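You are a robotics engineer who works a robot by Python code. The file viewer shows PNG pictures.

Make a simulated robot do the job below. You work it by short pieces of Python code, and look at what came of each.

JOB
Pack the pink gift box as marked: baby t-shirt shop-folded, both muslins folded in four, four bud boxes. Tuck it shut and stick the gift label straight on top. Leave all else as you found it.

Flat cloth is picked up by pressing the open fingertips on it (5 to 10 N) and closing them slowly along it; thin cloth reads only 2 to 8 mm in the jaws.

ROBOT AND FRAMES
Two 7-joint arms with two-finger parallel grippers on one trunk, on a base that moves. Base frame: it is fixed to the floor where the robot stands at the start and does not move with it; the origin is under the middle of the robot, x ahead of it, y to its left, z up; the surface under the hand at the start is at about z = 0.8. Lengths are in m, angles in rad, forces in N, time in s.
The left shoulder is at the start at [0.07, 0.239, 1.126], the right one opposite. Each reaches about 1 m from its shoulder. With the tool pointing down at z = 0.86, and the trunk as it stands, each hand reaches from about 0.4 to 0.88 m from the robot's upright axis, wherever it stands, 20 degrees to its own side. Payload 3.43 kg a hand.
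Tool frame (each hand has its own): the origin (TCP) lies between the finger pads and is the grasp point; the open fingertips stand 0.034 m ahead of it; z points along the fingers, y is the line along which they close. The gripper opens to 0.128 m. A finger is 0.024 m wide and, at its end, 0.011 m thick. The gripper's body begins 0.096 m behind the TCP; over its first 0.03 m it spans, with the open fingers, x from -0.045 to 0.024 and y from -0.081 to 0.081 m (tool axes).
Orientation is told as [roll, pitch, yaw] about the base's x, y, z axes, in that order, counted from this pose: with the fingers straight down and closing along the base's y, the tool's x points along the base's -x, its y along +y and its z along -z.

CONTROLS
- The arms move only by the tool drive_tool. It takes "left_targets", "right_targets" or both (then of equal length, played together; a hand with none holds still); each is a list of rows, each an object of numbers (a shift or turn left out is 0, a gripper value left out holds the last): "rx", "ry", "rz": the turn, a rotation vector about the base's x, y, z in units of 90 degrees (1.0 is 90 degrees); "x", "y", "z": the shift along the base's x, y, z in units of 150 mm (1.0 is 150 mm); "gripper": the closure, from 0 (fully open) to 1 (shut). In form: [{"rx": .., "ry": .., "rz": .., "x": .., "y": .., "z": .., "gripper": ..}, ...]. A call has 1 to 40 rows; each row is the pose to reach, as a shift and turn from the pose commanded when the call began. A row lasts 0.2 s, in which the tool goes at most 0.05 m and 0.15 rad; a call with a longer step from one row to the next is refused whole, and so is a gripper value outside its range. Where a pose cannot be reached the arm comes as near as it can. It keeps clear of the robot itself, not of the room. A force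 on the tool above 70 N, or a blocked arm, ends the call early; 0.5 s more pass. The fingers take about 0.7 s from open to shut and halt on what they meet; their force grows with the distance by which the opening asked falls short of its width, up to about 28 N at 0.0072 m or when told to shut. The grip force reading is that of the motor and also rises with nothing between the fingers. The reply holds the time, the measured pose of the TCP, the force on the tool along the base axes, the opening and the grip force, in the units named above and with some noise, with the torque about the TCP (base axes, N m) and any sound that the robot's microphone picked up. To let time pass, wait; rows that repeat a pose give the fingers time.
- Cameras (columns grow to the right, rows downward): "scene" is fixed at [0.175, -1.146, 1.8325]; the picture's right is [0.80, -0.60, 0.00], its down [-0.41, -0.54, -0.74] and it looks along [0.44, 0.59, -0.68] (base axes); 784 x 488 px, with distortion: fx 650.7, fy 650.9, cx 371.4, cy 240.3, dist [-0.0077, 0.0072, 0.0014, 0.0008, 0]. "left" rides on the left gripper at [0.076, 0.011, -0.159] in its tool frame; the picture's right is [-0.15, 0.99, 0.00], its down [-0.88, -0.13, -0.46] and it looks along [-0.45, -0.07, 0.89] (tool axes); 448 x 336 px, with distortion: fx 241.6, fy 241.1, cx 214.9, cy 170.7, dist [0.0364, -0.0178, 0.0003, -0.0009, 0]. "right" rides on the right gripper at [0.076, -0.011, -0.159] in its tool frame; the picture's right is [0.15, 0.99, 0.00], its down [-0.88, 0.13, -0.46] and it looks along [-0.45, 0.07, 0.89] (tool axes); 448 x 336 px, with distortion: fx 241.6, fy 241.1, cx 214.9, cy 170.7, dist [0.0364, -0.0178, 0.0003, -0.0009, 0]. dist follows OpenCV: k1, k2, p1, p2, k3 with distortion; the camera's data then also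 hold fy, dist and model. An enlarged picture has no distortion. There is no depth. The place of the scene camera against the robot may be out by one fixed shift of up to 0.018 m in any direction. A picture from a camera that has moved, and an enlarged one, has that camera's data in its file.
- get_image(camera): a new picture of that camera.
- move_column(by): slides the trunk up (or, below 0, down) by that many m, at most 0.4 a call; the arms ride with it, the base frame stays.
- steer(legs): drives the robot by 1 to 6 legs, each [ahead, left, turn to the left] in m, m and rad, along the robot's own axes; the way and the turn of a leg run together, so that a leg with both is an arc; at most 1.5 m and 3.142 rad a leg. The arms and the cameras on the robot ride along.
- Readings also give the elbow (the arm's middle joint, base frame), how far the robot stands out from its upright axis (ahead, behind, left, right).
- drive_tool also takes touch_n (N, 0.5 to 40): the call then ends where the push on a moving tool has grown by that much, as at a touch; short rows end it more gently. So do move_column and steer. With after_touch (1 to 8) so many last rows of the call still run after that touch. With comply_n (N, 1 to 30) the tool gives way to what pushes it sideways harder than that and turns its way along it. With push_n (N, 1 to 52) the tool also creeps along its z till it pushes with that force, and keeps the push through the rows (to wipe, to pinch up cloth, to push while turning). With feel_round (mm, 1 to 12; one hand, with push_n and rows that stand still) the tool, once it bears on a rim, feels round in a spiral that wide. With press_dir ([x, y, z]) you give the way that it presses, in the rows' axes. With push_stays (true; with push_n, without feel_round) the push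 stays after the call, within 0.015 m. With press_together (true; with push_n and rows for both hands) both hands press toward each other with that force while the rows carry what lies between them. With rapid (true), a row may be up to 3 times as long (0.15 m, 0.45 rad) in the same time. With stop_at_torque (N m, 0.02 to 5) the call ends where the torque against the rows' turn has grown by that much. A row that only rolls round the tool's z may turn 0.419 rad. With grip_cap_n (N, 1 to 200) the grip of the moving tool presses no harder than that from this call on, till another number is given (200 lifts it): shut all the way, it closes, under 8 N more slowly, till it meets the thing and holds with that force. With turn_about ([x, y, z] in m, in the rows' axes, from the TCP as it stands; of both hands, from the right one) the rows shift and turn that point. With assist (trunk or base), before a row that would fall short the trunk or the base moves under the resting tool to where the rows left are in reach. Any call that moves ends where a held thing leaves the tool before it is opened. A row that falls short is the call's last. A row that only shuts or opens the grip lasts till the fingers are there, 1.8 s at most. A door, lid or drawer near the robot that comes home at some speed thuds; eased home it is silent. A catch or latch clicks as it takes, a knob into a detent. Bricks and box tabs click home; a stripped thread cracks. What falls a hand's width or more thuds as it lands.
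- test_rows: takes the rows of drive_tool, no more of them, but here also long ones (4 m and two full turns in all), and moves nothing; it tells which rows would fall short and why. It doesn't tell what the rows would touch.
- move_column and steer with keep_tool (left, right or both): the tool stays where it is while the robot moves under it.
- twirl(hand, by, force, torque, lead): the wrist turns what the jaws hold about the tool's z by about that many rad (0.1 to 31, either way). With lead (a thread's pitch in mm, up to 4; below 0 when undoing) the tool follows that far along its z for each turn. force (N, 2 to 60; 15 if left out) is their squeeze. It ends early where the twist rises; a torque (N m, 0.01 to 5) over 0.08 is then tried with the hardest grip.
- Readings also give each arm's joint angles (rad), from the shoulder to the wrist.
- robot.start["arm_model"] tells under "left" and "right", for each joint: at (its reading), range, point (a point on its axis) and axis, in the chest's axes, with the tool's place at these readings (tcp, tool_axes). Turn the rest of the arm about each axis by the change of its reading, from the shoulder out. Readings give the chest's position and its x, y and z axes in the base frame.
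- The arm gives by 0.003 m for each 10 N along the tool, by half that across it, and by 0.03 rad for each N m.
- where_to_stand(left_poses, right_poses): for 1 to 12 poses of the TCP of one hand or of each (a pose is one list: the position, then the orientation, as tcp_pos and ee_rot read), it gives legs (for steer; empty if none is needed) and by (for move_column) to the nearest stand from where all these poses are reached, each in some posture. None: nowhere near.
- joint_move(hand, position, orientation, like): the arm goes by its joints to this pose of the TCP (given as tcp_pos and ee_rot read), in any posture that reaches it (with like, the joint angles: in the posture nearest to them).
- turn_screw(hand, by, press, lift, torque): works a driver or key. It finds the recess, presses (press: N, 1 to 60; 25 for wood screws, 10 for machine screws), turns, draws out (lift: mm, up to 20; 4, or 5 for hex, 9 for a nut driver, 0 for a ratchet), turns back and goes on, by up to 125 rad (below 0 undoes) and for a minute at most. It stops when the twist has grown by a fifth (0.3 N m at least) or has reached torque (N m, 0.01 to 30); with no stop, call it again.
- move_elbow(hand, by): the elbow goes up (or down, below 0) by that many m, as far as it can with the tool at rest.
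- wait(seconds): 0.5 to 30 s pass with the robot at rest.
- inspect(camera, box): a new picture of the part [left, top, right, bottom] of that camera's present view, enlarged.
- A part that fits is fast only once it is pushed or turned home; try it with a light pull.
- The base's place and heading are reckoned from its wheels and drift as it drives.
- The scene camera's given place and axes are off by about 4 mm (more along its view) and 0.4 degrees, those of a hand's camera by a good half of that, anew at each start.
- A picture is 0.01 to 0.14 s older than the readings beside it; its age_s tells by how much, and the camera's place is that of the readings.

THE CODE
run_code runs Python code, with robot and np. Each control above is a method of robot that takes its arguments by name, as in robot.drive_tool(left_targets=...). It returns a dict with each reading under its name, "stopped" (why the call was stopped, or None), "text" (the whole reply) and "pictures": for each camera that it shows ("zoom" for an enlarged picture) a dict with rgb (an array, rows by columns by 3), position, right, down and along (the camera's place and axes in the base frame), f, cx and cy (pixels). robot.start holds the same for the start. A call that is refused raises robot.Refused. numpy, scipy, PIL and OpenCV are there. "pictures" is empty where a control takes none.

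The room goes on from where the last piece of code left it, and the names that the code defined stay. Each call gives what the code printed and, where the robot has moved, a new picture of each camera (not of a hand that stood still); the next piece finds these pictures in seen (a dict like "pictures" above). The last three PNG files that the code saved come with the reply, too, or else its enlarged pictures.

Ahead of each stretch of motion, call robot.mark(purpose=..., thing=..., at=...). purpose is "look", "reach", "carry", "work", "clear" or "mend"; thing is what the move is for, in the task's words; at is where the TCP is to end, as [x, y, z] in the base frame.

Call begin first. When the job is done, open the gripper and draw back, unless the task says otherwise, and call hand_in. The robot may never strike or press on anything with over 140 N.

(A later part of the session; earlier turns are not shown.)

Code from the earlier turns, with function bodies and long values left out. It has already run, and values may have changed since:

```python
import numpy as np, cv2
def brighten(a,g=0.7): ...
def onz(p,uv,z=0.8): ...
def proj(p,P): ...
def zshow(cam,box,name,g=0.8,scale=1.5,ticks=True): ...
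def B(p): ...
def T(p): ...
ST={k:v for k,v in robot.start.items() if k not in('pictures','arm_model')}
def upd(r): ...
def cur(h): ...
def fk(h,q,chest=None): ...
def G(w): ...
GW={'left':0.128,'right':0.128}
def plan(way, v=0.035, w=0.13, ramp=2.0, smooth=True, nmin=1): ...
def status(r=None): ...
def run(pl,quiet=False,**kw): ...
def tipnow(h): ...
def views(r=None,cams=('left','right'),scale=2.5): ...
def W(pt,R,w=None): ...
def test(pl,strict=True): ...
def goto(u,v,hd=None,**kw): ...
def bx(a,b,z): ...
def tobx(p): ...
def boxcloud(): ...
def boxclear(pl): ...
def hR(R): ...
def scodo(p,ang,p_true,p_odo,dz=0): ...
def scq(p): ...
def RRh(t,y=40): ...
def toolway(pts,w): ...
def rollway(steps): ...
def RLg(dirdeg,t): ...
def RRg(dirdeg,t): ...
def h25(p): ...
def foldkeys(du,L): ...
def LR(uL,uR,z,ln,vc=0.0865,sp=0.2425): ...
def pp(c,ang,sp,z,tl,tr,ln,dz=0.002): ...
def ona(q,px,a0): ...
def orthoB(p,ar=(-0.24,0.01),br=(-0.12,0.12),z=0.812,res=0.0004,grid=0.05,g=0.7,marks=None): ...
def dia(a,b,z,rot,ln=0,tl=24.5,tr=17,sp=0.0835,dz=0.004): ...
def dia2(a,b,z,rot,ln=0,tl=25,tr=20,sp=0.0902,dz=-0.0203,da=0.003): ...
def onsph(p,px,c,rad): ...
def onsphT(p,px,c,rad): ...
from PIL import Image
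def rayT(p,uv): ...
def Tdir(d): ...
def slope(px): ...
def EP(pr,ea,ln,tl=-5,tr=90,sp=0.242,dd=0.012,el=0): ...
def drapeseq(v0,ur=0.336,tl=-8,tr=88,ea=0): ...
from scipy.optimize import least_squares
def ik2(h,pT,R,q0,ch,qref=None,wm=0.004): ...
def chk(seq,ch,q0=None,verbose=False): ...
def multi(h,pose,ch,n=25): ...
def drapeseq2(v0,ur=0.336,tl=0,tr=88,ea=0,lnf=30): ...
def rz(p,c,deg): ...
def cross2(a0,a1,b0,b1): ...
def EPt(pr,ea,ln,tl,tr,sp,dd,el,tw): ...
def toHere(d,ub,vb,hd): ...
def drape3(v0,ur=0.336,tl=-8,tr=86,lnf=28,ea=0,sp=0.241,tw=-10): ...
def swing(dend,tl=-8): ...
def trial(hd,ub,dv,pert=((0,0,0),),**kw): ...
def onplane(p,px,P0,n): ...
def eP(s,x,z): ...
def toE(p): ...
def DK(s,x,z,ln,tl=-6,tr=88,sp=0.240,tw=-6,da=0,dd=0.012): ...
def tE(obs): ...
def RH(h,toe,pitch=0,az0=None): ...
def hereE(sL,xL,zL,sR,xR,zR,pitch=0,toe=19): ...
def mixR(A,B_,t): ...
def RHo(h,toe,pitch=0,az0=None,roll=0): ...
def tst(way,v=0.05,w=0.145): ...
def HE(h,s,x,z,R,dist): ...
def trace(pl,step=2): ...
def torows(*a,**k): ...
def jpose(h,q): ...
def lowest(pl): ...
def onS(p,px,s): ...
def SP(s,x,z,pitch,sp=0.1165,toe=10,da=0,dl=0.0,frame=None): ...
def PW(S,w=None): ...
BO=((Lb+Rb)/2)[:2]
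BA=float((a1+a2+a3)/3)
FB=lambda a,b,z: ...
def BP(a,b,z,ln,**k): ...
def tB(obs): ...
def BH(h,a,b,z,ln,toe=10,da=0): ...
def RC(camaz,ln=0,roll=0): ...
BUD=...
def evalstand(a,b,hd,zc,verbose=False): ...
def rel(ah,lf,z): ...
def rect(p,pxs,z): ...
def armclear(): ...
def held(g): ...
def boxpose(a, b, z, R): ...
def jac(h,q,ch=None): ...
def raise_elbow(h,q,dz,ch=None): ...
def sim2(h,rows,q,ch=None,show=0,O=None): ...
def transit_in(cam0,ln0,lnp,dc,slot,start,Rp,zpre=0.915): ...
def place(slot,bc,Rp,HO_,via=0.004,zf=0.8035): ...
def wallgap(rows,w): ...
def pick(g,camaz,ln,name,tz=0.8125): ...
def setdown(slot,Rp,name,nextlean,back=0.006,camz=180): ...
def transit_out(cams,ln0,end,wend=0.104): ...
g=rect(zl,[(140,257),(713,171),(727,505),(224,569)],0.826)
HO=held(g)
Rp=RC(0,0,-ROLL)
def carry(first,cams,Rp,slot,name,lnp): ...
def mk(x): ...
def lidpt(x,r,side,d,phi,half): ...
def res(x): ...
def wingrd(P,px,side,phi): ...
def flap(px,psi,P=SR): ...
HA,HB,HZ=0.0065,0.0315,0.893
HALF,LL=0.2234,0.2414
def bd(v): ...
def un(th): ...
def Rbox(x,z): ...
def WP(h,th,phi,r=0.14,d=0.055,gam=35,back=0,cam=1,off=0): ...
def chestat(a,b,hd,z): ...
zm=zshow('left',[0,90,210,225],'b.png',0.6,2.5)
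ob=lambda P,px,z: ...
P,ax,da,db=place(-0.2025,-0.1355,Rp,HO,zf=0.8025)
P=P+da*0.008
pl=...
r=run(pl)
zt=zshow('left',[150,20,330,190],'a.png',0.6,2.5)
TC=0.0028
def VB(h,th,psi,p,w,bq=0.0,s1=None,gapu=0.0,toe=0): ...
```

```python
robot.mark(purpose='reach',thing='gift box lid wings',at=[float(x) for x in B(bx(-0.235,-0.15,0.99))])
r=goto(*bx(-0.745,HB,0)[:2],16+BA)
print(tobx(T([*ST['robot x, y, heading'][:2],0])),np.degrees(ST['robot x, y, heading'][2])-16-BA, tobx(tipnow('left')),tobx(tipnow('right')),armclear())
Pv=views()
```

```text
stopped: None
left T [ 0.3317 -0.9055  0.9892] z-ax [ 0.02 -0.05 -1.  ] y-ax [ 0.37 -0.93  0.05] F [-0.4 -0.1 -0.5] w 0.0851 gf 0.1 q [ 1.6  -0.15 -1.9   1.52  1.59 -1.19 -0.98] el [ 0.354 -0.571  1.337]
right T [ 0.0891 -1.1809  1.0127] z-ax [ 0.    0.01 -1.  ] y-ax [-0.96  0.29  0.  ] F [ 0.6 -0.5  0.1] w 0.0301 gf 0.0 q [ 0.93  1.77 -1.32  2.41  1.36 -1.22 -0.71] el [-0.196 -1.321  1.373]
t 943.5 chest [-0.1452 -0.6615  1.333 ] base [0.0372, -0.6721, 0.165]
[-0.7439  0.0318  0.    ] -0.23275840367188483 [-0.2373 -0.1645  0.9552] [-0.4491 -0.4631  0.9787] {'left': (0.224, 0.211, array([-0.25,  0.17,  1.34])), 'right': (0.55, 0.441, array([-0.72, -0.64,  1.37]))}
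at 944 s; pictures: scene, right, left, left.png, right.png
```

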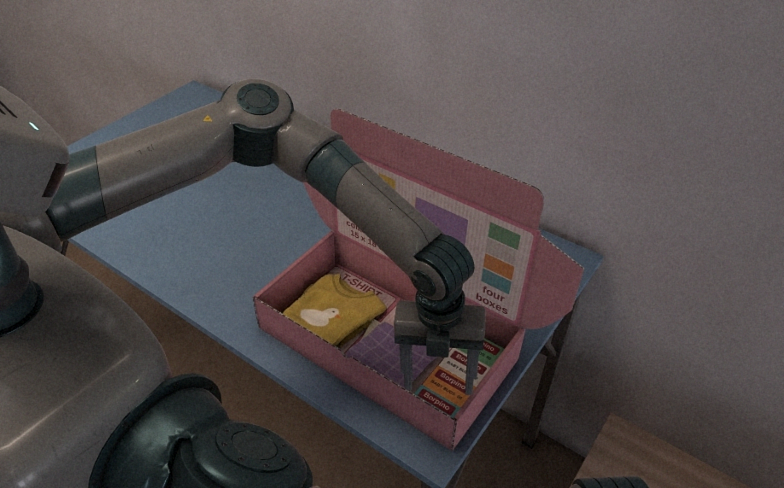

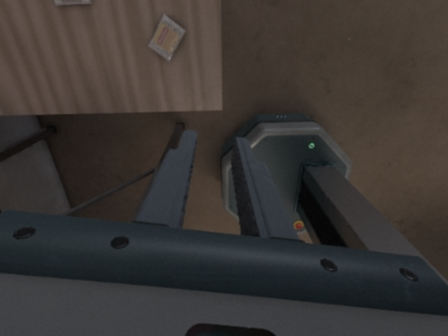

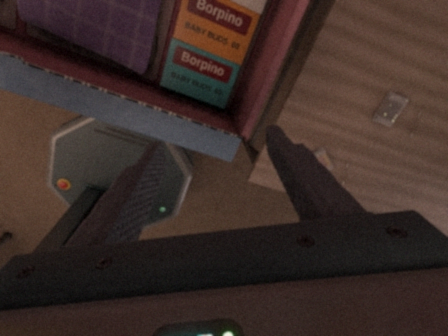

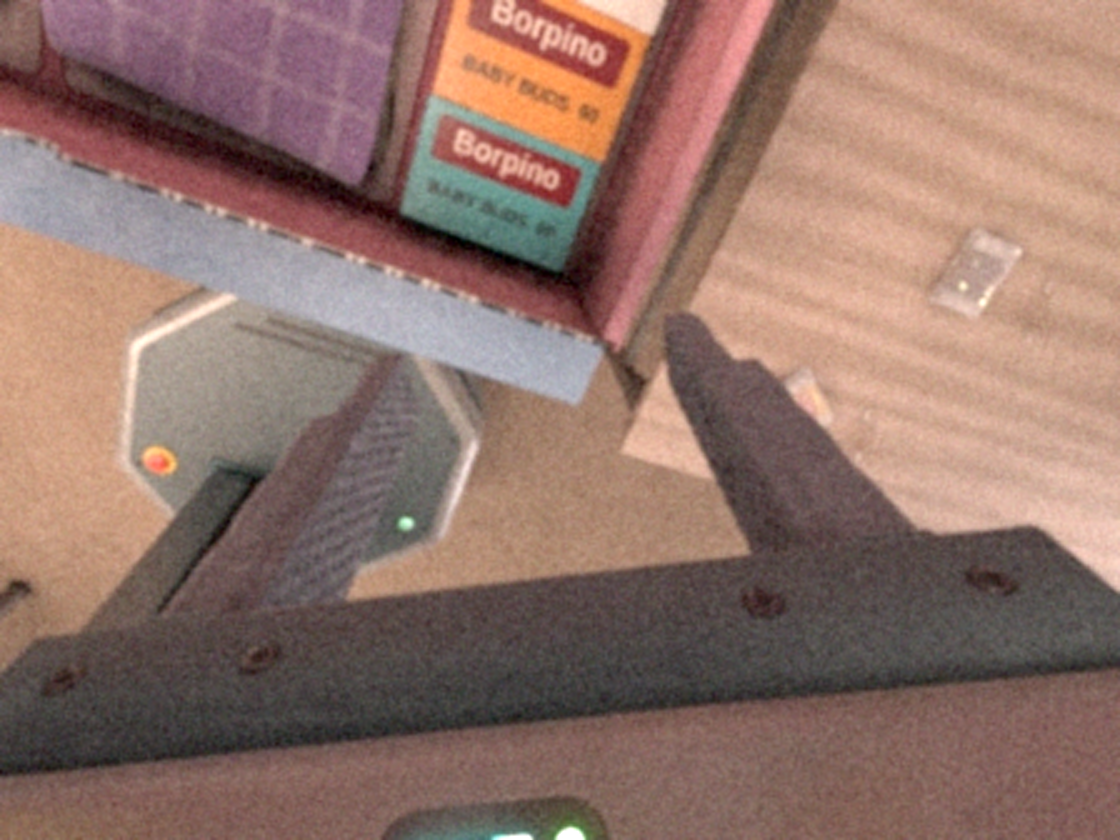

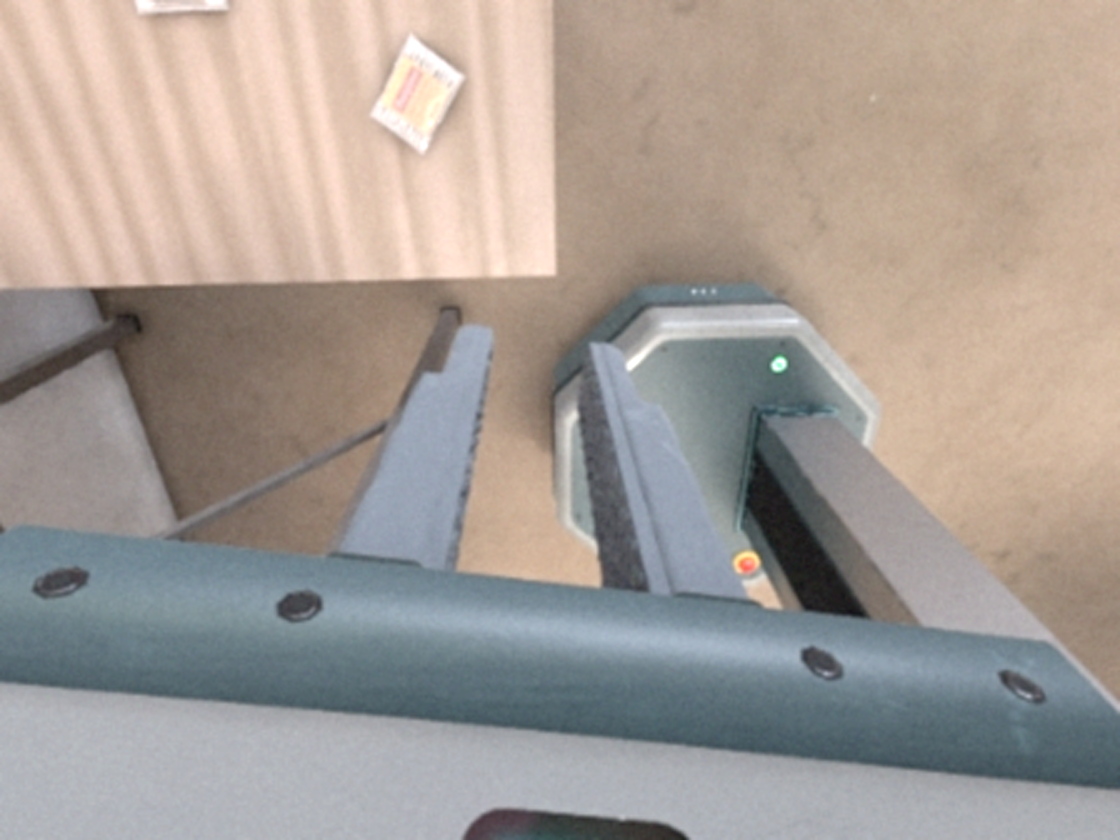

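```python
PL0=Pv['left']
print([ob(PL0,h25(p),0.893) for p in [(0,137),(300,238),(606,345),(690,175),(770,15)]])
def mkOBS():
    pts=[]
    for b in np.arange(-0.234,0.235,0.004):
        pts.append((HA-0.245,HB+b,0.894))
        if abs(b)<0.225:
            for z in np.arange(0.81,1.216,0.008): pts.append((HA,HB+b,z))
    for a in np.arange(-0.245,0.001,0.004): pts+=[(HA+a,HB+0.232,0.894),(HA+a,HB-0.232,0.894)]
    for d in np.arange(0,0.085,0.004):
        for r_ in np.arange(np.interp(d,[0.011,0.024,0.039,0.052,0.064,0.0846],[0,0.008,0.022,0.04,0.06,0.103]),0.2343-0.355*d,0.004): pts+=[(HA,HB+s_*(HALF+d),HZ+r_) for s_ in(1,-1)]
    return B(np.array([bx(*p) for p in pts]))
OBS=mkOBS()
eL=WP('left',90,0,back=0.085,cam=-1); eR=WP('right',90,0,back=0.085,cam=-1)
RL0=cur('left')[1]; RR0=cur('right')[1]
wayL=[W(bx(-0.20,0.05,0.99),mixR(RL0,eL[1],0.35),0.07),W(bx(-0.15,0.27,1.06),mixR(RL0,eL[1],0.7),0.06),W(bx(-0.07,0.375,1.115),mixR(RL0,eL[1],0.93),0.05),W(eL[0]+bd([-0.008,0.016,0.022]),eL[1],0.05),W(*eL,0.05)]
wayR=[W(bx(-0.33,-0.42,1.02),mixR(RR0,eR[1],0.3),0.035),W(bx(-0.18,-0.37,1.08),mixR(RR0,eR[1],0.65),0.045),W(bx(-0.07,-0.335,1.12),mixR(RR0,eR[1],0.93),0.05),W(eR[0]+bd([-0.008,-0.016,0.022]),eR[1],0.05),W(*eR,0.05)]
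pl=plan({'left':wayL,'right':wayR},v=0.045,w=0.14); test(pl,strict=False); boxclear(pl)
for h in pl: print(sim2(h,pl[h],np.array(ST[h+'_joint angles']),show=5)[1])
print(tobx(eL[0]),tobx(eR[0]))
```

```text
[array([-0.2363,  0.0398,  0.893 ]), array([-0.236, -0.066,  0.893]), array([-0.2375, -0.2001,  0.893 ]), array([-0.1618, -0.2045,  0.893 ]), array([-0.1051, -0.2081,  0.893 ])]
19 rows; every row is in reach
left min clearance 0.038 at row 18 0.038
right min clearance 0.038 at row 18 0.038
0 [ 1.6  -0.12 -1.9   1.53  1.59 -1.18 -0.98] el [-0.25  0.18  1.34] up 0.217 fore 0.199
5 [ 1.63  0.42 -1.88  1.85  1.64 -1.07 -0.91] el [-0.27  0.41  1.35] up 0.274 fore 0.150
10 [ 1.66  0.89 -1.81  1.79  1.92 -1.13 -1.18] el [-0.38  0.58  1.35] up 0.449 fore 0.141
15 [ 1.67  0.92 -1.73  1.19  2.23 -1.39 -1.43] el [-0.38  0.58  1.36] up 0.461 fore 0.258
18 [ 1.61  0.74 -1.71  0.87  2.28 -1.43 -1.5 ] el [-0.33  0.53  1.34] up 0.385 fore 0.234
{'err': 0.0, 'margin': 0.28, 'up': 0.212, 'fore': 0.129}
0 [ 0.93  1.75 -1.31  2.39  1.38 -1.23 -0.72] el [-0.71 -0.64  1.37] up 0.549 fore 0.438
5 [ 1.04  1.53 -1.17  2.16  1.62 -1.36 -0.84] el [-0.63 -0.64  1.32] up 0.547 fore 0.391
10 [ 1.17  1.25 -1.09  1.8   1.78 -1.51 -0.97] el [-0.52 -0.61  1.28] up 0.516 fore 0.323
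15 [ 1.33  0.86 -1.05  1.16  1.85 -1.65 -1.25] el [-0.38 -0.52  1.28] up 0.423 fore 0.274
18 [ 1.37  0.67 -1.07  0.87  1.81 -1.65 -1.38] el [-0.33 -0.46  1.28] up 0.353 fore 0.234
{'err': 0.0, 'margin': 0.12, 'up': 0.353, 'fore': 0.234}
[0.0065 0.3587 1.1026] [ 0.0065 -0.2957  1.1026]
at 944 s; pictures: scene
```

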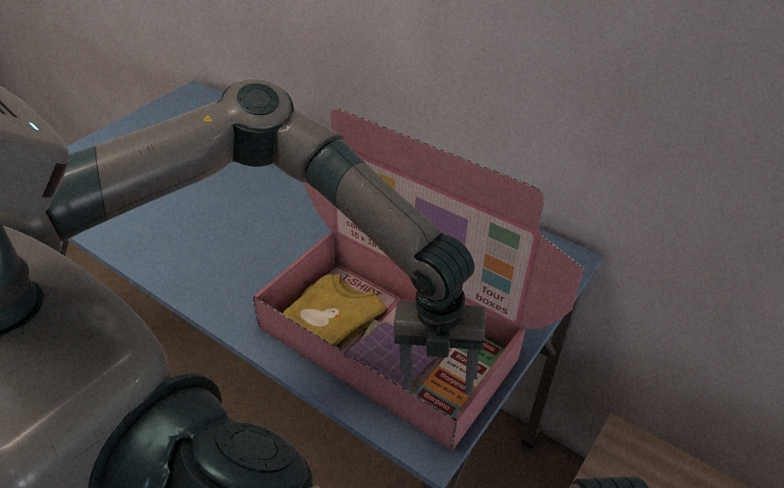

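```python
robot.mark(purpose='reach',thing='gift box lid wings',at=[float(x) for x in B(W(*WP('left',90,0,cam=-1))[0])])
r=run(pl); PA=views()
```

```text
stopped: None
  > left joints allow a turn about the tool's z of: [1.571, -4.712]
  > right joints allow a turn about the tool's z of: [4.363, -1.571]
left T [ 0.6354 -0.3922  1.1311] z-ax [-0.06 -0.57 -0.82] y-ax [ 0.99 -0.11 -0.  ] F [ 0.5 -0.  -0.4] w 0.0492 gf 0.1 q [ 1.62  0.76 -1.7   0.92  2.27 -1.43 -1.47] el [ 0.313 -0.198  1.345]
right T [ 0.5588 -1.0817  1.1314] z-ax [ 0.06  0.57 -0.82] y-ax [-0.99  0.11  0.  ] F [ 1.2 -0.   0.2] w 0.049 gf 0.0 q [ 1.36  0.7  -1.07  0.92  1.82 -1.64 -1.35] el [ 0.205 -1.194  1.278]
t 947.9 chest [-0.142  -0.6574  1.3337] base [0.0371, -0.6721, 0.165]
at 948 s; pictures: scene, right, left, left.png, right.png
```

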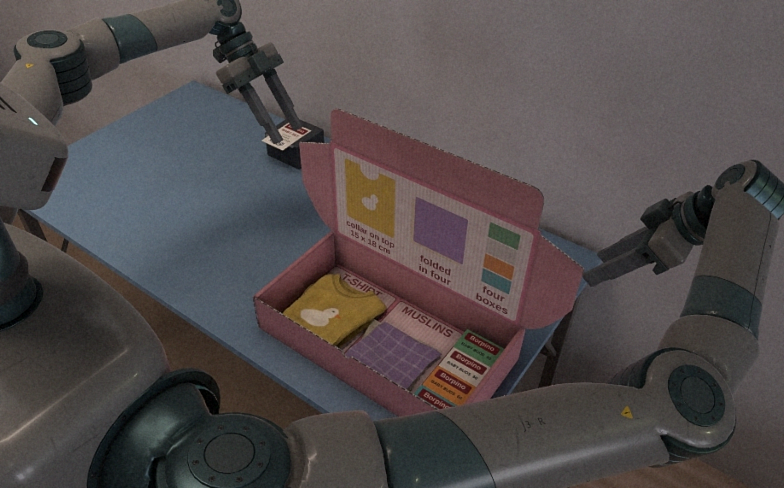

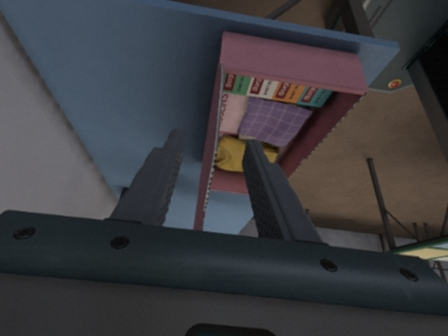

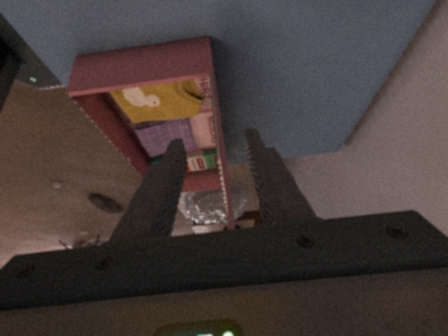

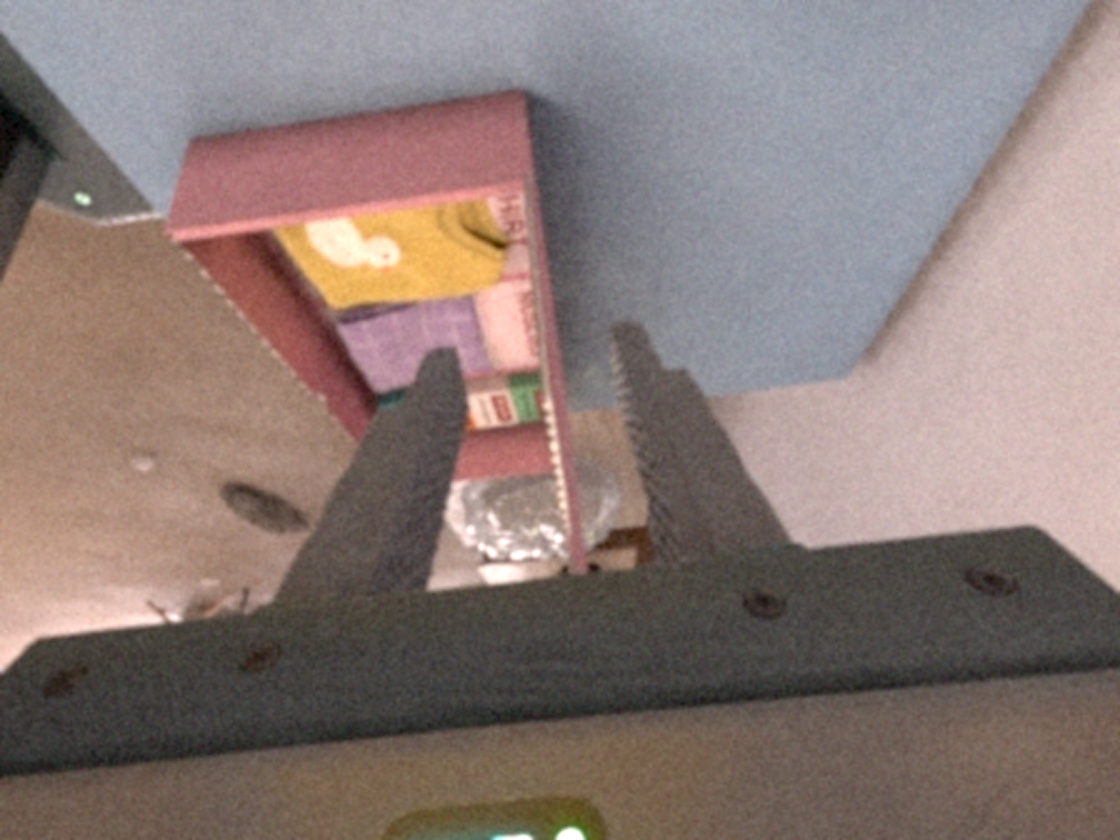

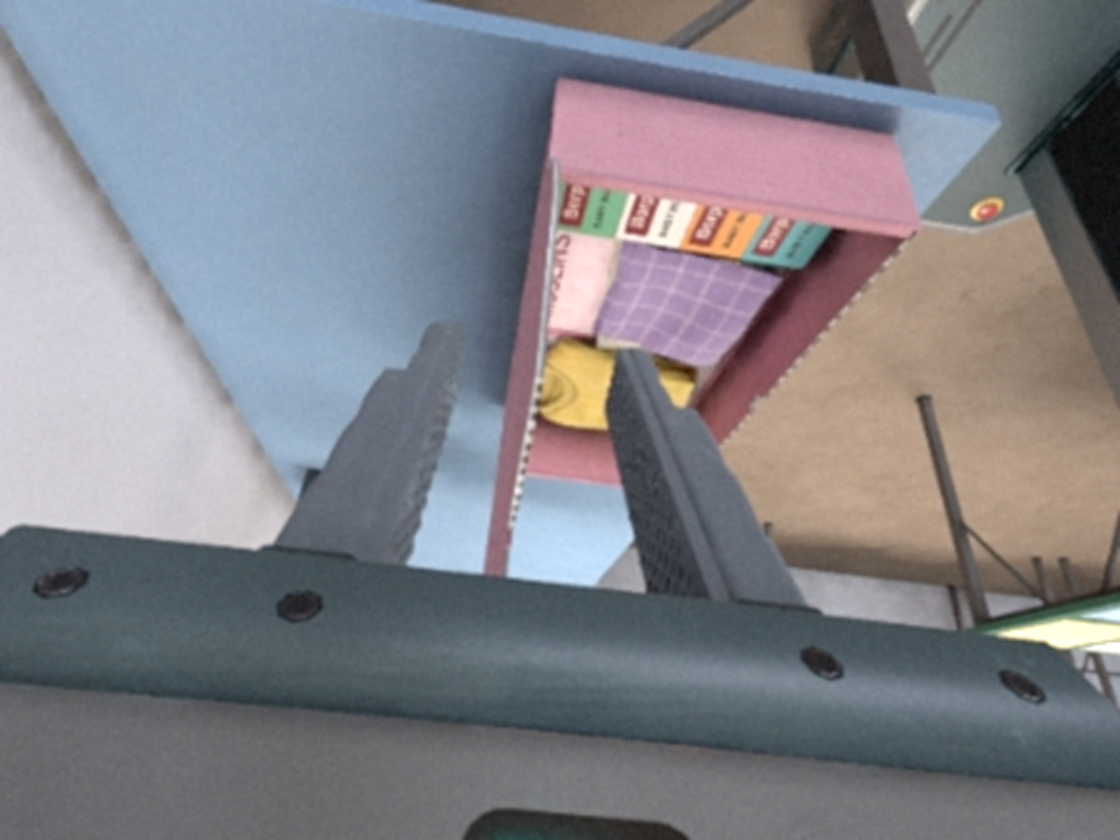

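```python
ZL=zshow('left',[50,20,290,240],'a.png',0.65,3.0)
ZR=zshow('right',[170,20,400,240],'b.png',0.65,3.0)
print(ZL['rgb'].shape,ZR['rgb'].shape)
```

```text
(999, 1344, 3) (999, 1344, 3)
at 948 s; pictures: a.png, b.png
```

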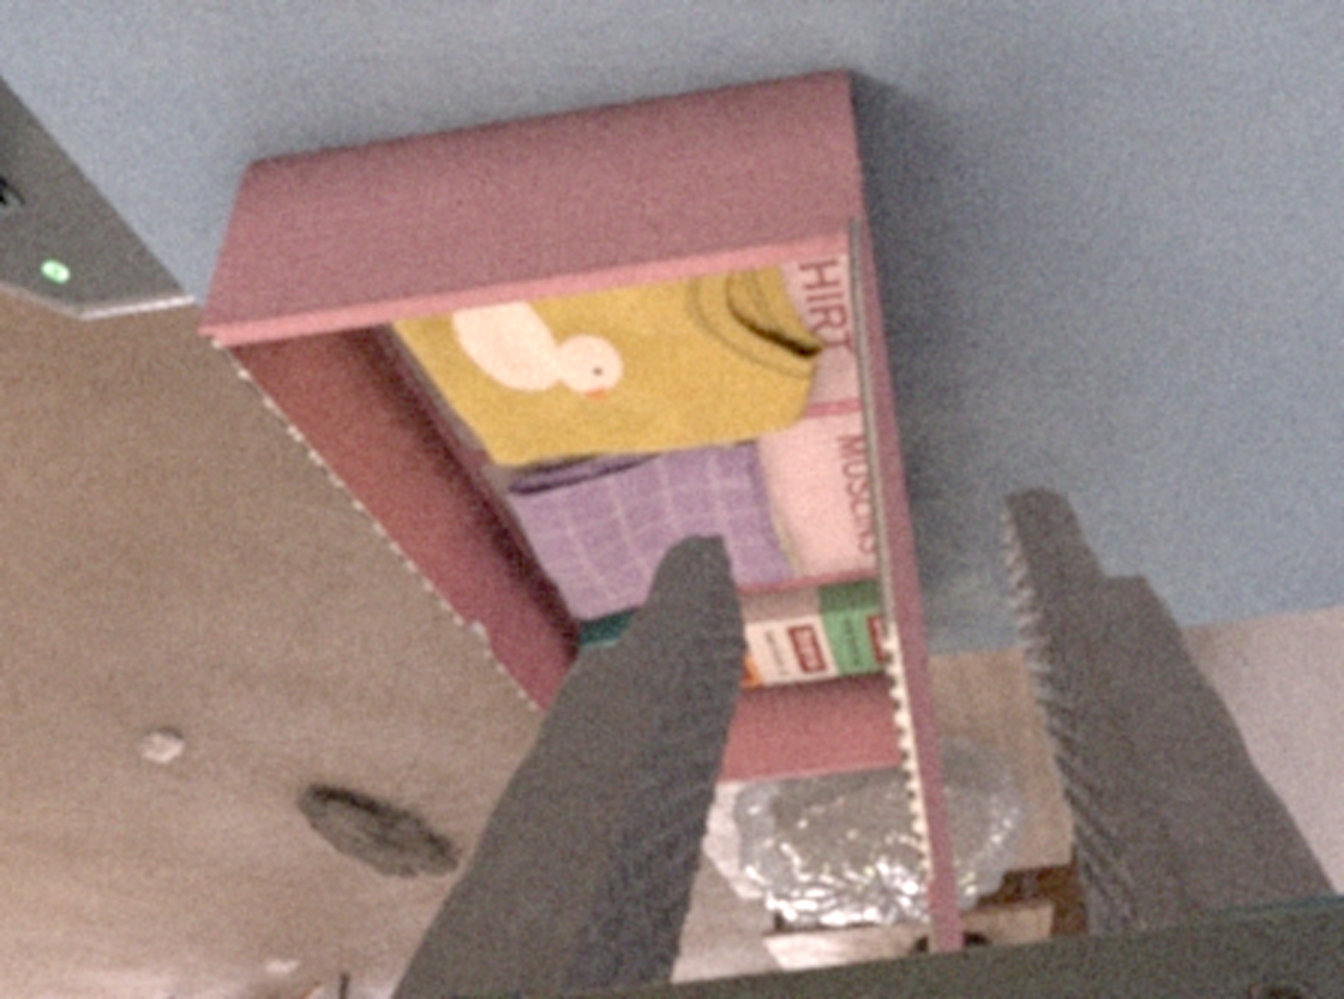

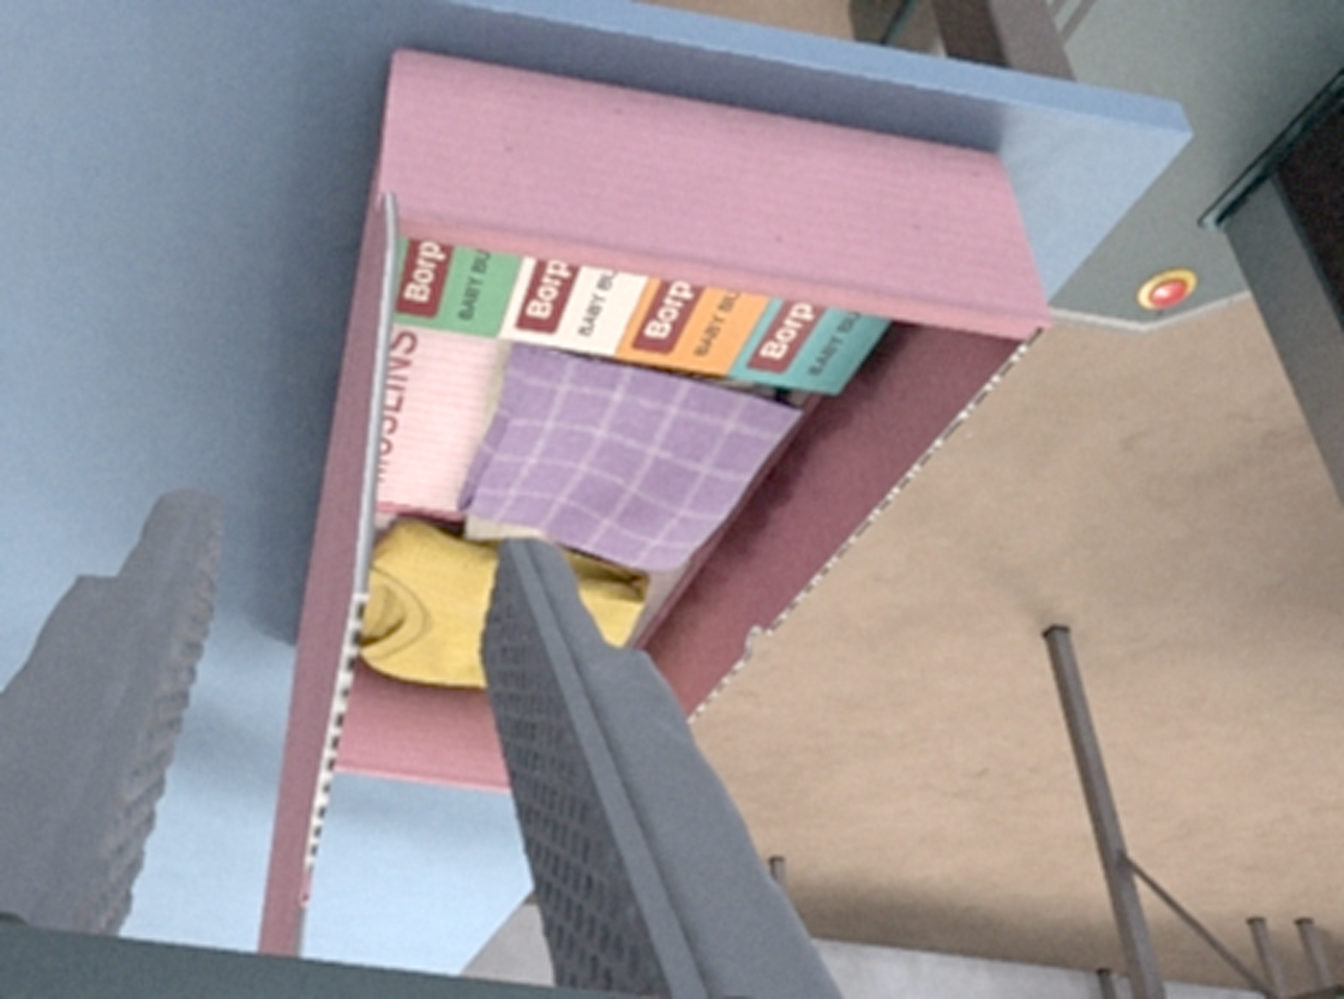

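```python
def model(x,D=0.2476,Wd=0.4684):
    a0,b0,yaw,th,ph,half,dz=x; c,s=np.cos(yaw),np.sin(yaw)
    F=lambda a,b,z:B(bx(a0+c*a-s*b,b0+s*a+c*b,z+dz))
    def Lp(r,sd,d):
        u=np.array([-np.cos(th),0,np.sin(th)]); n=np.array([np.sin(th),0,np.cos(th)]); bb=np.array([0,sd,0.])
        return F(*(np.array([-0.0014,0,0.8924])+r*u+bb*half+d*(np.cos(ph)*bb-np.sin(ph)*n)))
    return F,Lp
obsL=dict(bf=(253,162),bb=(848,71),tf=(200,328),c=(890,632),k=(854,221),rt=(924,868))
obsR=dict(bf=(998,152),bb=(396,50),tf=(1049,321),c=(362,595),k=(389,195),rt=(310,868))
def rs(x,P,o,sd):
    F,Lp=model(x); D,Wd=0.2476,0.4684
    M=dict(bf=F(-D,sd*Wd/2,0.80),bb=F(0,sd*Wd/2,0.80),tf=F(-D,sd*Wd/2,0.8924),c=Lp(0.2045,sd,0.084),k=Lp(0.103,sd,0.0846),rt=Lp(0.2343,sd,0))
    return np.concatenate([proj(P,M[k])-np.array(o[k]) for k in o])
x0=np.array([0.008,0.0315,0,1.557,0.01,0.2234,0])
sg=np.array([0.01,0.01,0.01,0.005,0.01,0.001,0.002])
for nm,L_ in [('L',[(ZL,obsL,1)]),('R',[(ZR,obsR,-1)]),('both',[(ZL,obsL,1),(ZR,obsR,-1)])]:
    s=least_squares(lambda x:np.r_[np.concatenate([rs(x,*a) for a in L_])/2.5,(x-x0)/sg],x0); F,Lp=model(s.x)
    print(nm,np.round(s.x,4),np.round(s.fun[:-7]*2.5,0))
    for a in L_: print('   crease',np.round(tobx(T(Lp(0.14,a[2],0))),4),'grip',np.round(tobx(T(Lp(0.16,a[2],0.07))),4))
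for P,o,sd in [(ZL,obsL,1),(ZR,obsR,-1)]:
    print([np.round(tobx(T(onz(P,o[k],z))),4) for k,z in [('bf',0.8),('bb',0.8),('tf',0.8924),('c',1.097),('k',0.9955),('rt',1.1267)]])
```

```text
L [ 0.0138  0.0363  0.0048  1.5552 -0.008   0.2282  0.004 ] [ -6.   1.   6. -10.  -1.   2.  -5. -27.   2.  26.   4.  11.]
   crease [0.0091 0.2644 1.0364] grip [0.009  0.3344 1.0564]
R [ 0.0132  0.0195 -0.0148  1.5584 -0.0098  0.2287  0.0058] [  3.   1.  -9. -11.   2.  -0.   0. -14.   2.  21.  -0.   2.]
   crease [ 0.0067 -0.2091  1.0382] grip [ 0.0061 -0.2791  1.0582]
both [ 0.0087  0.0283 -0.0053  1.564  -0.0138  0.232   0.001 ] [ -3.   9.   1.   5.   3.   8.  -2. -29.   2.  32.   1.   4.  -4.   8.  -5.   5.  -6.   4.  -1. -20.   3.  26.   4. -10.]
   crease [0.0076 0.2604 1.0334] grip [0.0088 0.3304 1.0534]
   crease [ 0.0051 -0.2037  1.0334] grip [ 0.0056 -0.2736  1.0534]
[array([-0.2349,  0.2666,  0.8   ]), array([0.0098, 0.2641, 0.8   ]), array([-0.2373,  0.2666,  0.8924]), array([0.0079, 0.3311, 1.097 ]), array([0.0103, 0.3534, 0.9955]), array([0.0068, 0.261 , 1.1267])]
[array([-0.2401, -0.2074,  0.8   ]), array([ 0.0057, -0.2075,  0.8   ]), array([-0.2418, -0.206 ,  0.8924]), array([ 0.0042, -0.2793,  1.097 ]), array([ 0.0079, -0.2946,  0.9955]), array([ 0.0047, -0.193 ,  1.1267])]
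at 948 s; pictures: none, as the robot has not moved
```

```python
obsL.pop('k');obsR.pop('k')
for nm,L_ in [('L',[(ZL,obsL,1)]),('R',[(ZR,obsR,-1)]),('both',[(ZL,obsL,1),(ZR,obsR,-1)])]:
    s=least_squares(lambda x:np.r_[np.concatenate([rs(x,*a) for a in L_])/2.5,(x-x0)/sg],x0); F,Lp=model(s.x)
    print(nm,np.round(s.x,4),np.round(s.fun[:-7]*2.5,0))
    for a in L_: print('   crease',np.round(tobx(T(Lp(0.14,a[2],0))),4),'grip',np.round(tobx(T(Lp(0.16,a[2],0.07))),4))
# where the finger tips are seen against where they should be
for h,P,tips in [('left',ZL,[(721,537),(1007,497)]),('right',ZR,[(503,541),(219,497)])]:
    p,R=cur(h); w=ST[h+'_grip_width']
    print(h,[np.round(proj(P,p+R@np.array([0.012,s_*w/2,0.034])),0) for s_ in(1,-1)],[np.round(proj(P,p+R@np.array([0.008,s_*w/2,0.034])),0) for s_ in(1,-1)],tips)
```

```text
L [ 0.0066  0.0273 -0.0158  1.5606  0.0031  0.2213 -0.0014] [ -3.   1.   2.   4.   3.  -0.  -2. -10.   1.   9.]
   crease [0.0073 0.2486 1.031 ] grip [0.008  0.3186 1.0509]
R [ 0.0076  0.0264 -0.001   1.5649  0.0053  0.2232  0.0011] [ 1.  2. -4.  0. -0. -2.  1.  0.  1. -1.]
   crease [ 0.0051 -0.1968  1.0334] grip [ 0.0045 -0.2668  1.0534]
both [ 0.0077  0.0279 -0.0065  1.567  -0.0028  0.2205 -0.0015] [-3.  5. -1.  3.  3.  3. -2. -9.  3.  9. -2.  4. -1.  1. -4. -0.  1.  1.  3. -5.]
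   crease [0.0072 0.2484 1.0309] grip [0.0078 0.3184 1.0509]
   crease [ 0.0043 -0.1927  1.0309] grip [ 0.004  -0.2627  1.0509]
left [array([997., 502.]), array([731., 539.])] [array([999., 522.]), array([735., 559.])] [(721, 537), (1007, 497)]
right [array([495., 540.]), array([232., 503.])] [array([491., 560.]), array([230., 523.])] [(503, 541), (219, 497)]
at 948 s; pictures: none, as the robot has not moved
```

```python
hc=bx(0.0061,0.0275,0)[:2]; BO_old,BA_old=BO,BA
BA=BA-0.35
c_,s_=np.cos(np.radians(BA)),np.sin(np.radians(BA))
BO=np.array([hc[0]-(c_*HA-s_*HB),hc[1]-(s_*HA+c_*HB)])
print(BO,BA); OBS=mkOBS()
robot.mark(purpose='reach',thing='gift box lid wings',at=[float(x) for x in B(W(*WP('left',90,0,cam=-1))[0])])
pl=plan({h:[W(*WP(h,90,0,back=0.045,cam=-1),0.035),W(*WP(h,90,0,cam=-1),0.02)] for h in('left','right')},v=0.025); test(pl)
r=run(pl,quiet=True); print(r['stopped'],ST['left_force'],ST['right_force'])
F0={h:(np.array(ST[h+'_force']),np.array(ST[h+'_ft_torque'])) for h in('left','right')}
PB={c:r['pictures'][c] for c in('left','right')}
g=G(0.0008)
r=upd(robot.drive_tool(left_targets=[{'gripper':g}],right_targets=[{'gripper':g}],grip_cap_n=10)); GW['left']=GW['right']=0.0008
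status(r); print([ (np.round(np.array(ST[h+'_force'])-F0[h][0],1),np.round(np.array(ST[h+'_ft_torque'])-F0[h][1],2)) for h in F0])
Image.fromarray(np.hstack([cv2.resize(brighten(PB[c]['rgb'],0.7),None,fx=1.8,fy=1.8,interpolation=cv2.INTER_CUBIC) for c in PB])).save('a.png')
```

```text
[ 0.5854 -0.7736] -6.663437976669532
6 rows; every row is in reach
None [1.0, 0.4, -1.1] [1.6, 0.9, -0.9]
Traceback (most recent call last):
  File "code343", line 10, in <module>
    PB={c:r['pictures'][c] for c in('left','right')}
          ~~~~~~~~~~~~~^^^
KeyError: 'left'
at 951 s; pictures: scene, right, left
```

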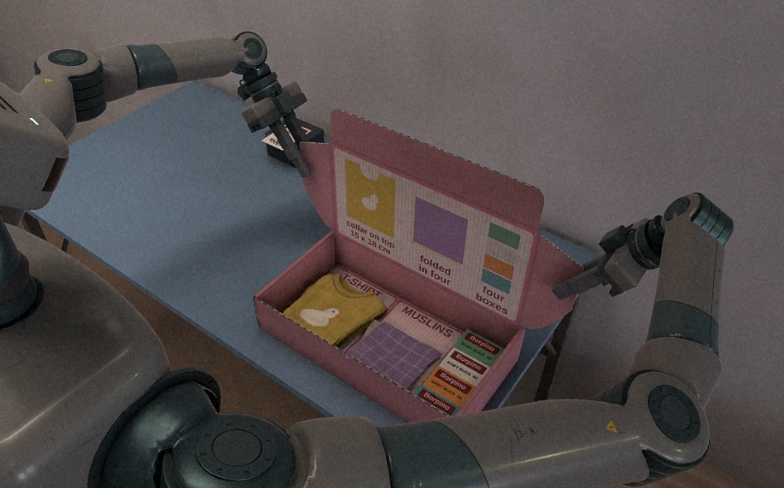

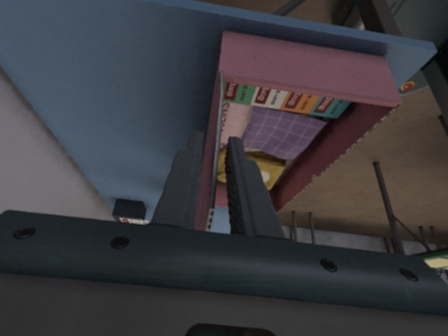

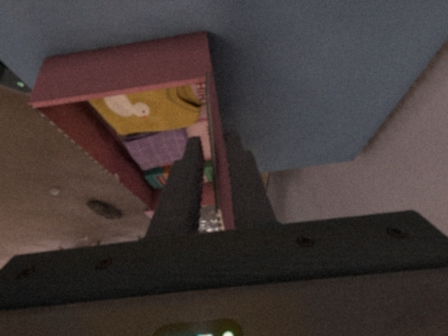

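```python
ZL2=zshow('left',[20,15,290,240],'a.png',0.6,3.0)
ZR2=zshow('right',[160,15,420,240],'b.png',0.6,3.0)
PH=96
def wingway(h,seq,w=None): return [W(*WP(h,th,ph,cam=-1),w) for th,ph in seq]
s1_=[(90,p) for p in np.linspace(0,PH,13)[1:]]; s2_=[(t,PH) for t in np.linspace(90,35,12)[1:]]
pl=plan({h:wingway(h,s1_+s2_) for h in('left','right')},v=0.04,w=0.14); test(pl,strict=False)
for h in pl: print(sim2(h,pl[h],np.array(ST[h+'_joint angles']),show=4)[1])
```

```text
21 rows; every row is in reach
0 [ 1.52  0.72 -1.72  1.02  2.25 -1.24 -1.4 ] el [-0.33  0.53  1.31] up 0.372 fore 0.153
4 [ 1.66  0.92 -1.92  1.56  1.96 -0.75 -0.58] el [-0.39  0.59  1.35] up 0.462 fore 0.165
8 [ 1.8   0.9  -2.11  1.91  1.13 -0.69  0.8 ] el [-0.38  0.59  1.38] up 0.472 fore 0.165
12 [ 1.71  0.71 -1.99  2.    0.88 -1.17  1.61] el [-0.33  0.53  1.37] up 0.390 fore 0.163
16 [ 1.37  0.73 -2.15  2.26 -0.15 -1.58  2.09] el [-0.34  0.53  1.25] up 0.357 fore 0.184
20 [ 1.07  0.6  -2.27  1.97 -0.74 -1.84  2.27] el [-0.36  0.49  1.14] up 0.285 fore 0.124
{'err': 0.0, 'margin': 0.17, 'up': 0.285, 'fore': 0.124}
0 [ 1.23  0.68 -1.06  1.02  1.78 -1.49 -1.28] el [-0.33 -0.45  1.23] up 0.338 fore 0.153
4 [ 1.12  0.9  -1.08  1.55  1.57 -1.15 -0.49] el [-0.4  -0.52  1.22] up 0.416 fore 0.165
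8 [ 1.09  0.92 -1.13  1.91  1.04 -1.16  0.49] el [-0.41 -0.53  1.22] up 0.417 fore 0.165
12 [ 1.1   0.71 -1.15  1.99  0.7  -1.59  1.2 ] el [-0.36 -0.46  1.19] up 0.341 fore 0.163
16 [ 0.74  0.81 -1.34  2.26 -0.26 -1.46  1.54] el [-0.45 -0.5   1.1 ] up 0.347 fore 0.184
20 [ 0.49  0.74 -1.46  1.97 -1.03 -1.37  1.91] el [-0.51 -0.47  1.04] up 0.339 fore 0.124
{'err': 0.0, 'margin': 0.25, 'up': 0.338, 'fore': 0.124}
at 951 s; pictures: scene, a.png, b.png
```

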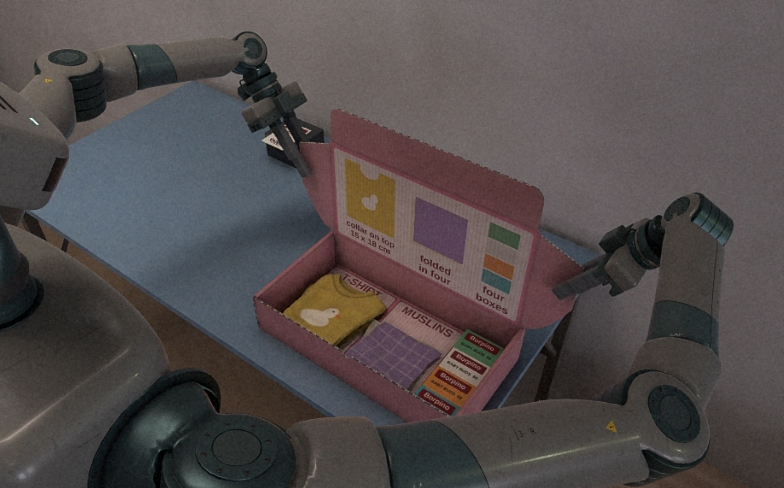

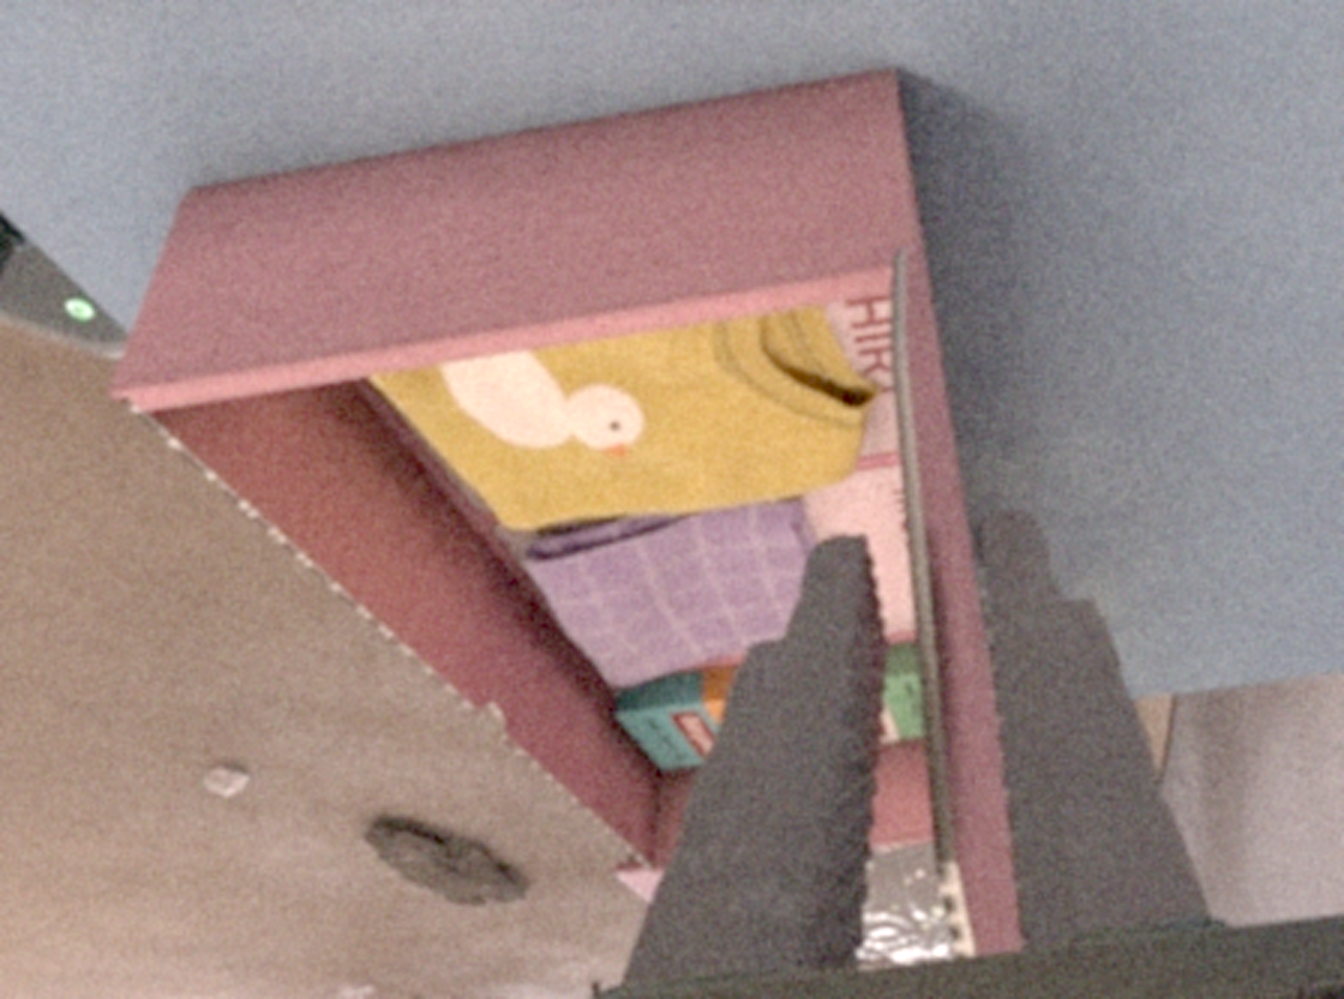

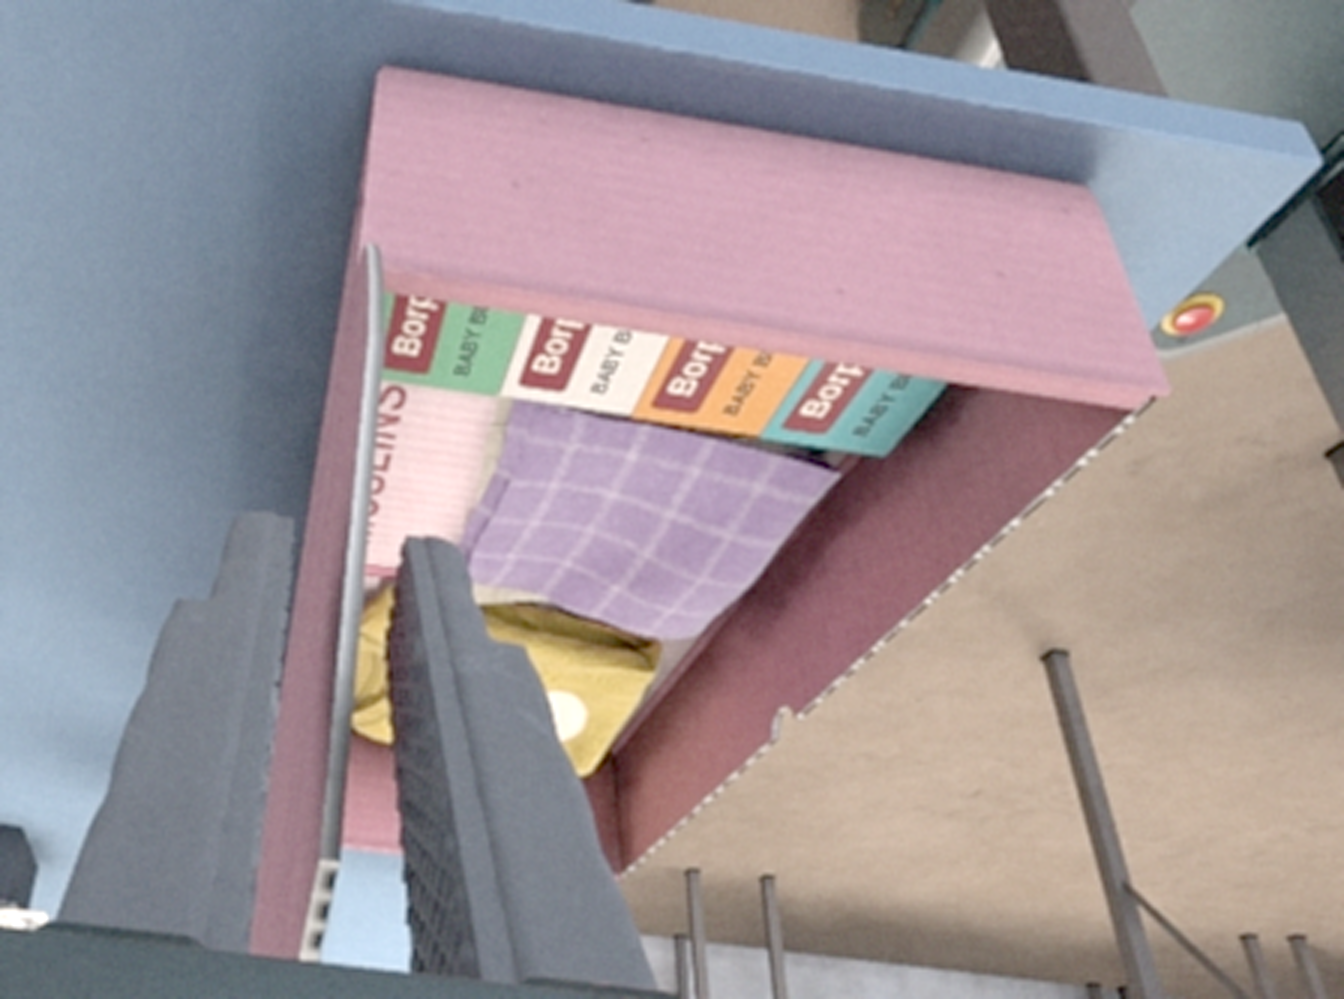

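```python
print('Lc',tB([(ZL,(890,630)),(ZL2,(945,863))]),'Rc',tB([(ZR,(362,595)),(ZR2,(329,860))]))
print('expect',HA,HB+HALF+0.084,HB-HALF-0.084,0.8924+0.2045)
for P,pts in [(ZL2,[((191,189),0.8),((895,68),0.8),((112,392),0.8924)]),(ZR2,[((1087,184),0.8),((381,67),0.8),((1169,388),0.8924)])]: print([ob(P,p,z) for p,z in pts])
print('side wall top L', [ob(ZL2,p,0.8924) for p in [(500,328),(503,352),(800,278),(800,303)]])
print('side wall top R', [ob(ZR2,p,0.8924) for p in [(700,320),(697,343),(1000,366),(1000,389)]])
g=G(0.0008)
r=upd(robot.drive_tool(left_targets=[{'gripper':g}],right_targets=[{'gripper':g}],grip_cap_n=10)); GW['left']=GW['right']=0.0008
def dF(): return {h:(np.round(tobx(T(np.array(ST[h+'_force'])-F0[h][0])+np.array([*BO,0])),1),np.round(tobx(T(np.array(ST[h+'_ft_torque'])-F0[h][1])+np.array([*BO,0])),2)) for h in F0}
status(r); print(dF())
```

```text
Lc (array([0.0062, 0.3375, 1.0978]), [array([-2., -0.]), array([2., 0.])]) Rc (array([ 0.0066, -0.2776,  1.0985]), [array([0., 0.]), array([-0., -0.])])
expect 0.0065 0.33890000000000003 -0.2759 1.0969
[array([-0.2376,  0.2687,  0.8   ]), array([0.008 , 0.2684, 0.8   ]), array([-0.24  ,  0.2677,  0.8924])]
[array([-0.2387, -0.2054,  0.8   ]), array([ 0.0071, -0.2046,  0.8   ]), array([-0.2419, -0.2044,  0.8924])]
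side wall top L [array([-0.1168,  0.2684,  0.8924]), array([-0.1203,  0.2595,  0.8924]), array([-0.0261,  0.2691,  0.8924]), array([-0.0282,  0.2602,  0.8924])]
side wall top R [array([-0.095 , -0.2025,  0.8924]), array([-0.0977, -0.1939,  0.8924]), array([-0.1887, -0.2028,  0.8924]), array([-0.1947, -0.1942,  0.8924])]
stopped: None
  > left joints allow a turn about the tool's z of: [1.571, -4.712]
  > right joints allow a turn about the tool's z of: [4.363, -1.571]
left T [ 0.6302 -0.4461  1.0613] z-ax [-0.07 -0.57 -0.82] y-ax [ 0.99 -0.12  0.  ] F [ 1.2 -0.2 -1.1] w 0.0023 gf 26.3 q [ 1.52  0.72 -1.72  1.    2.25 -1.27 -1.44] el [ 0.321 -0.212  1.313]
right T [ 0.5616 -1.0378  1.0614] z-ax [ 0.06  0.57 -0.82] y-ax [-0.99  0.11  0.  ] F [ 0.7 -0.   0.2] w 0.0023 gf 28.1 q [ 1.24  0.67 -1.06  1.    1.78 -1.52 -1.31] el [ 0.204 -1.184  1.235]
t 952.2 chest [-0.1413 -0.6572  1.3333] base [0.0372, -0.6721, 0.165]
{'left': (array([ 0.1, -0.3,  0. ]), array([-0.12, -0.04,  0.  ])), 'right': (array([-1. , -0.5,  1.1]), array([-0.15, -0.06, -0.04]))}
at 952 s; pictures: scene, right, left
```

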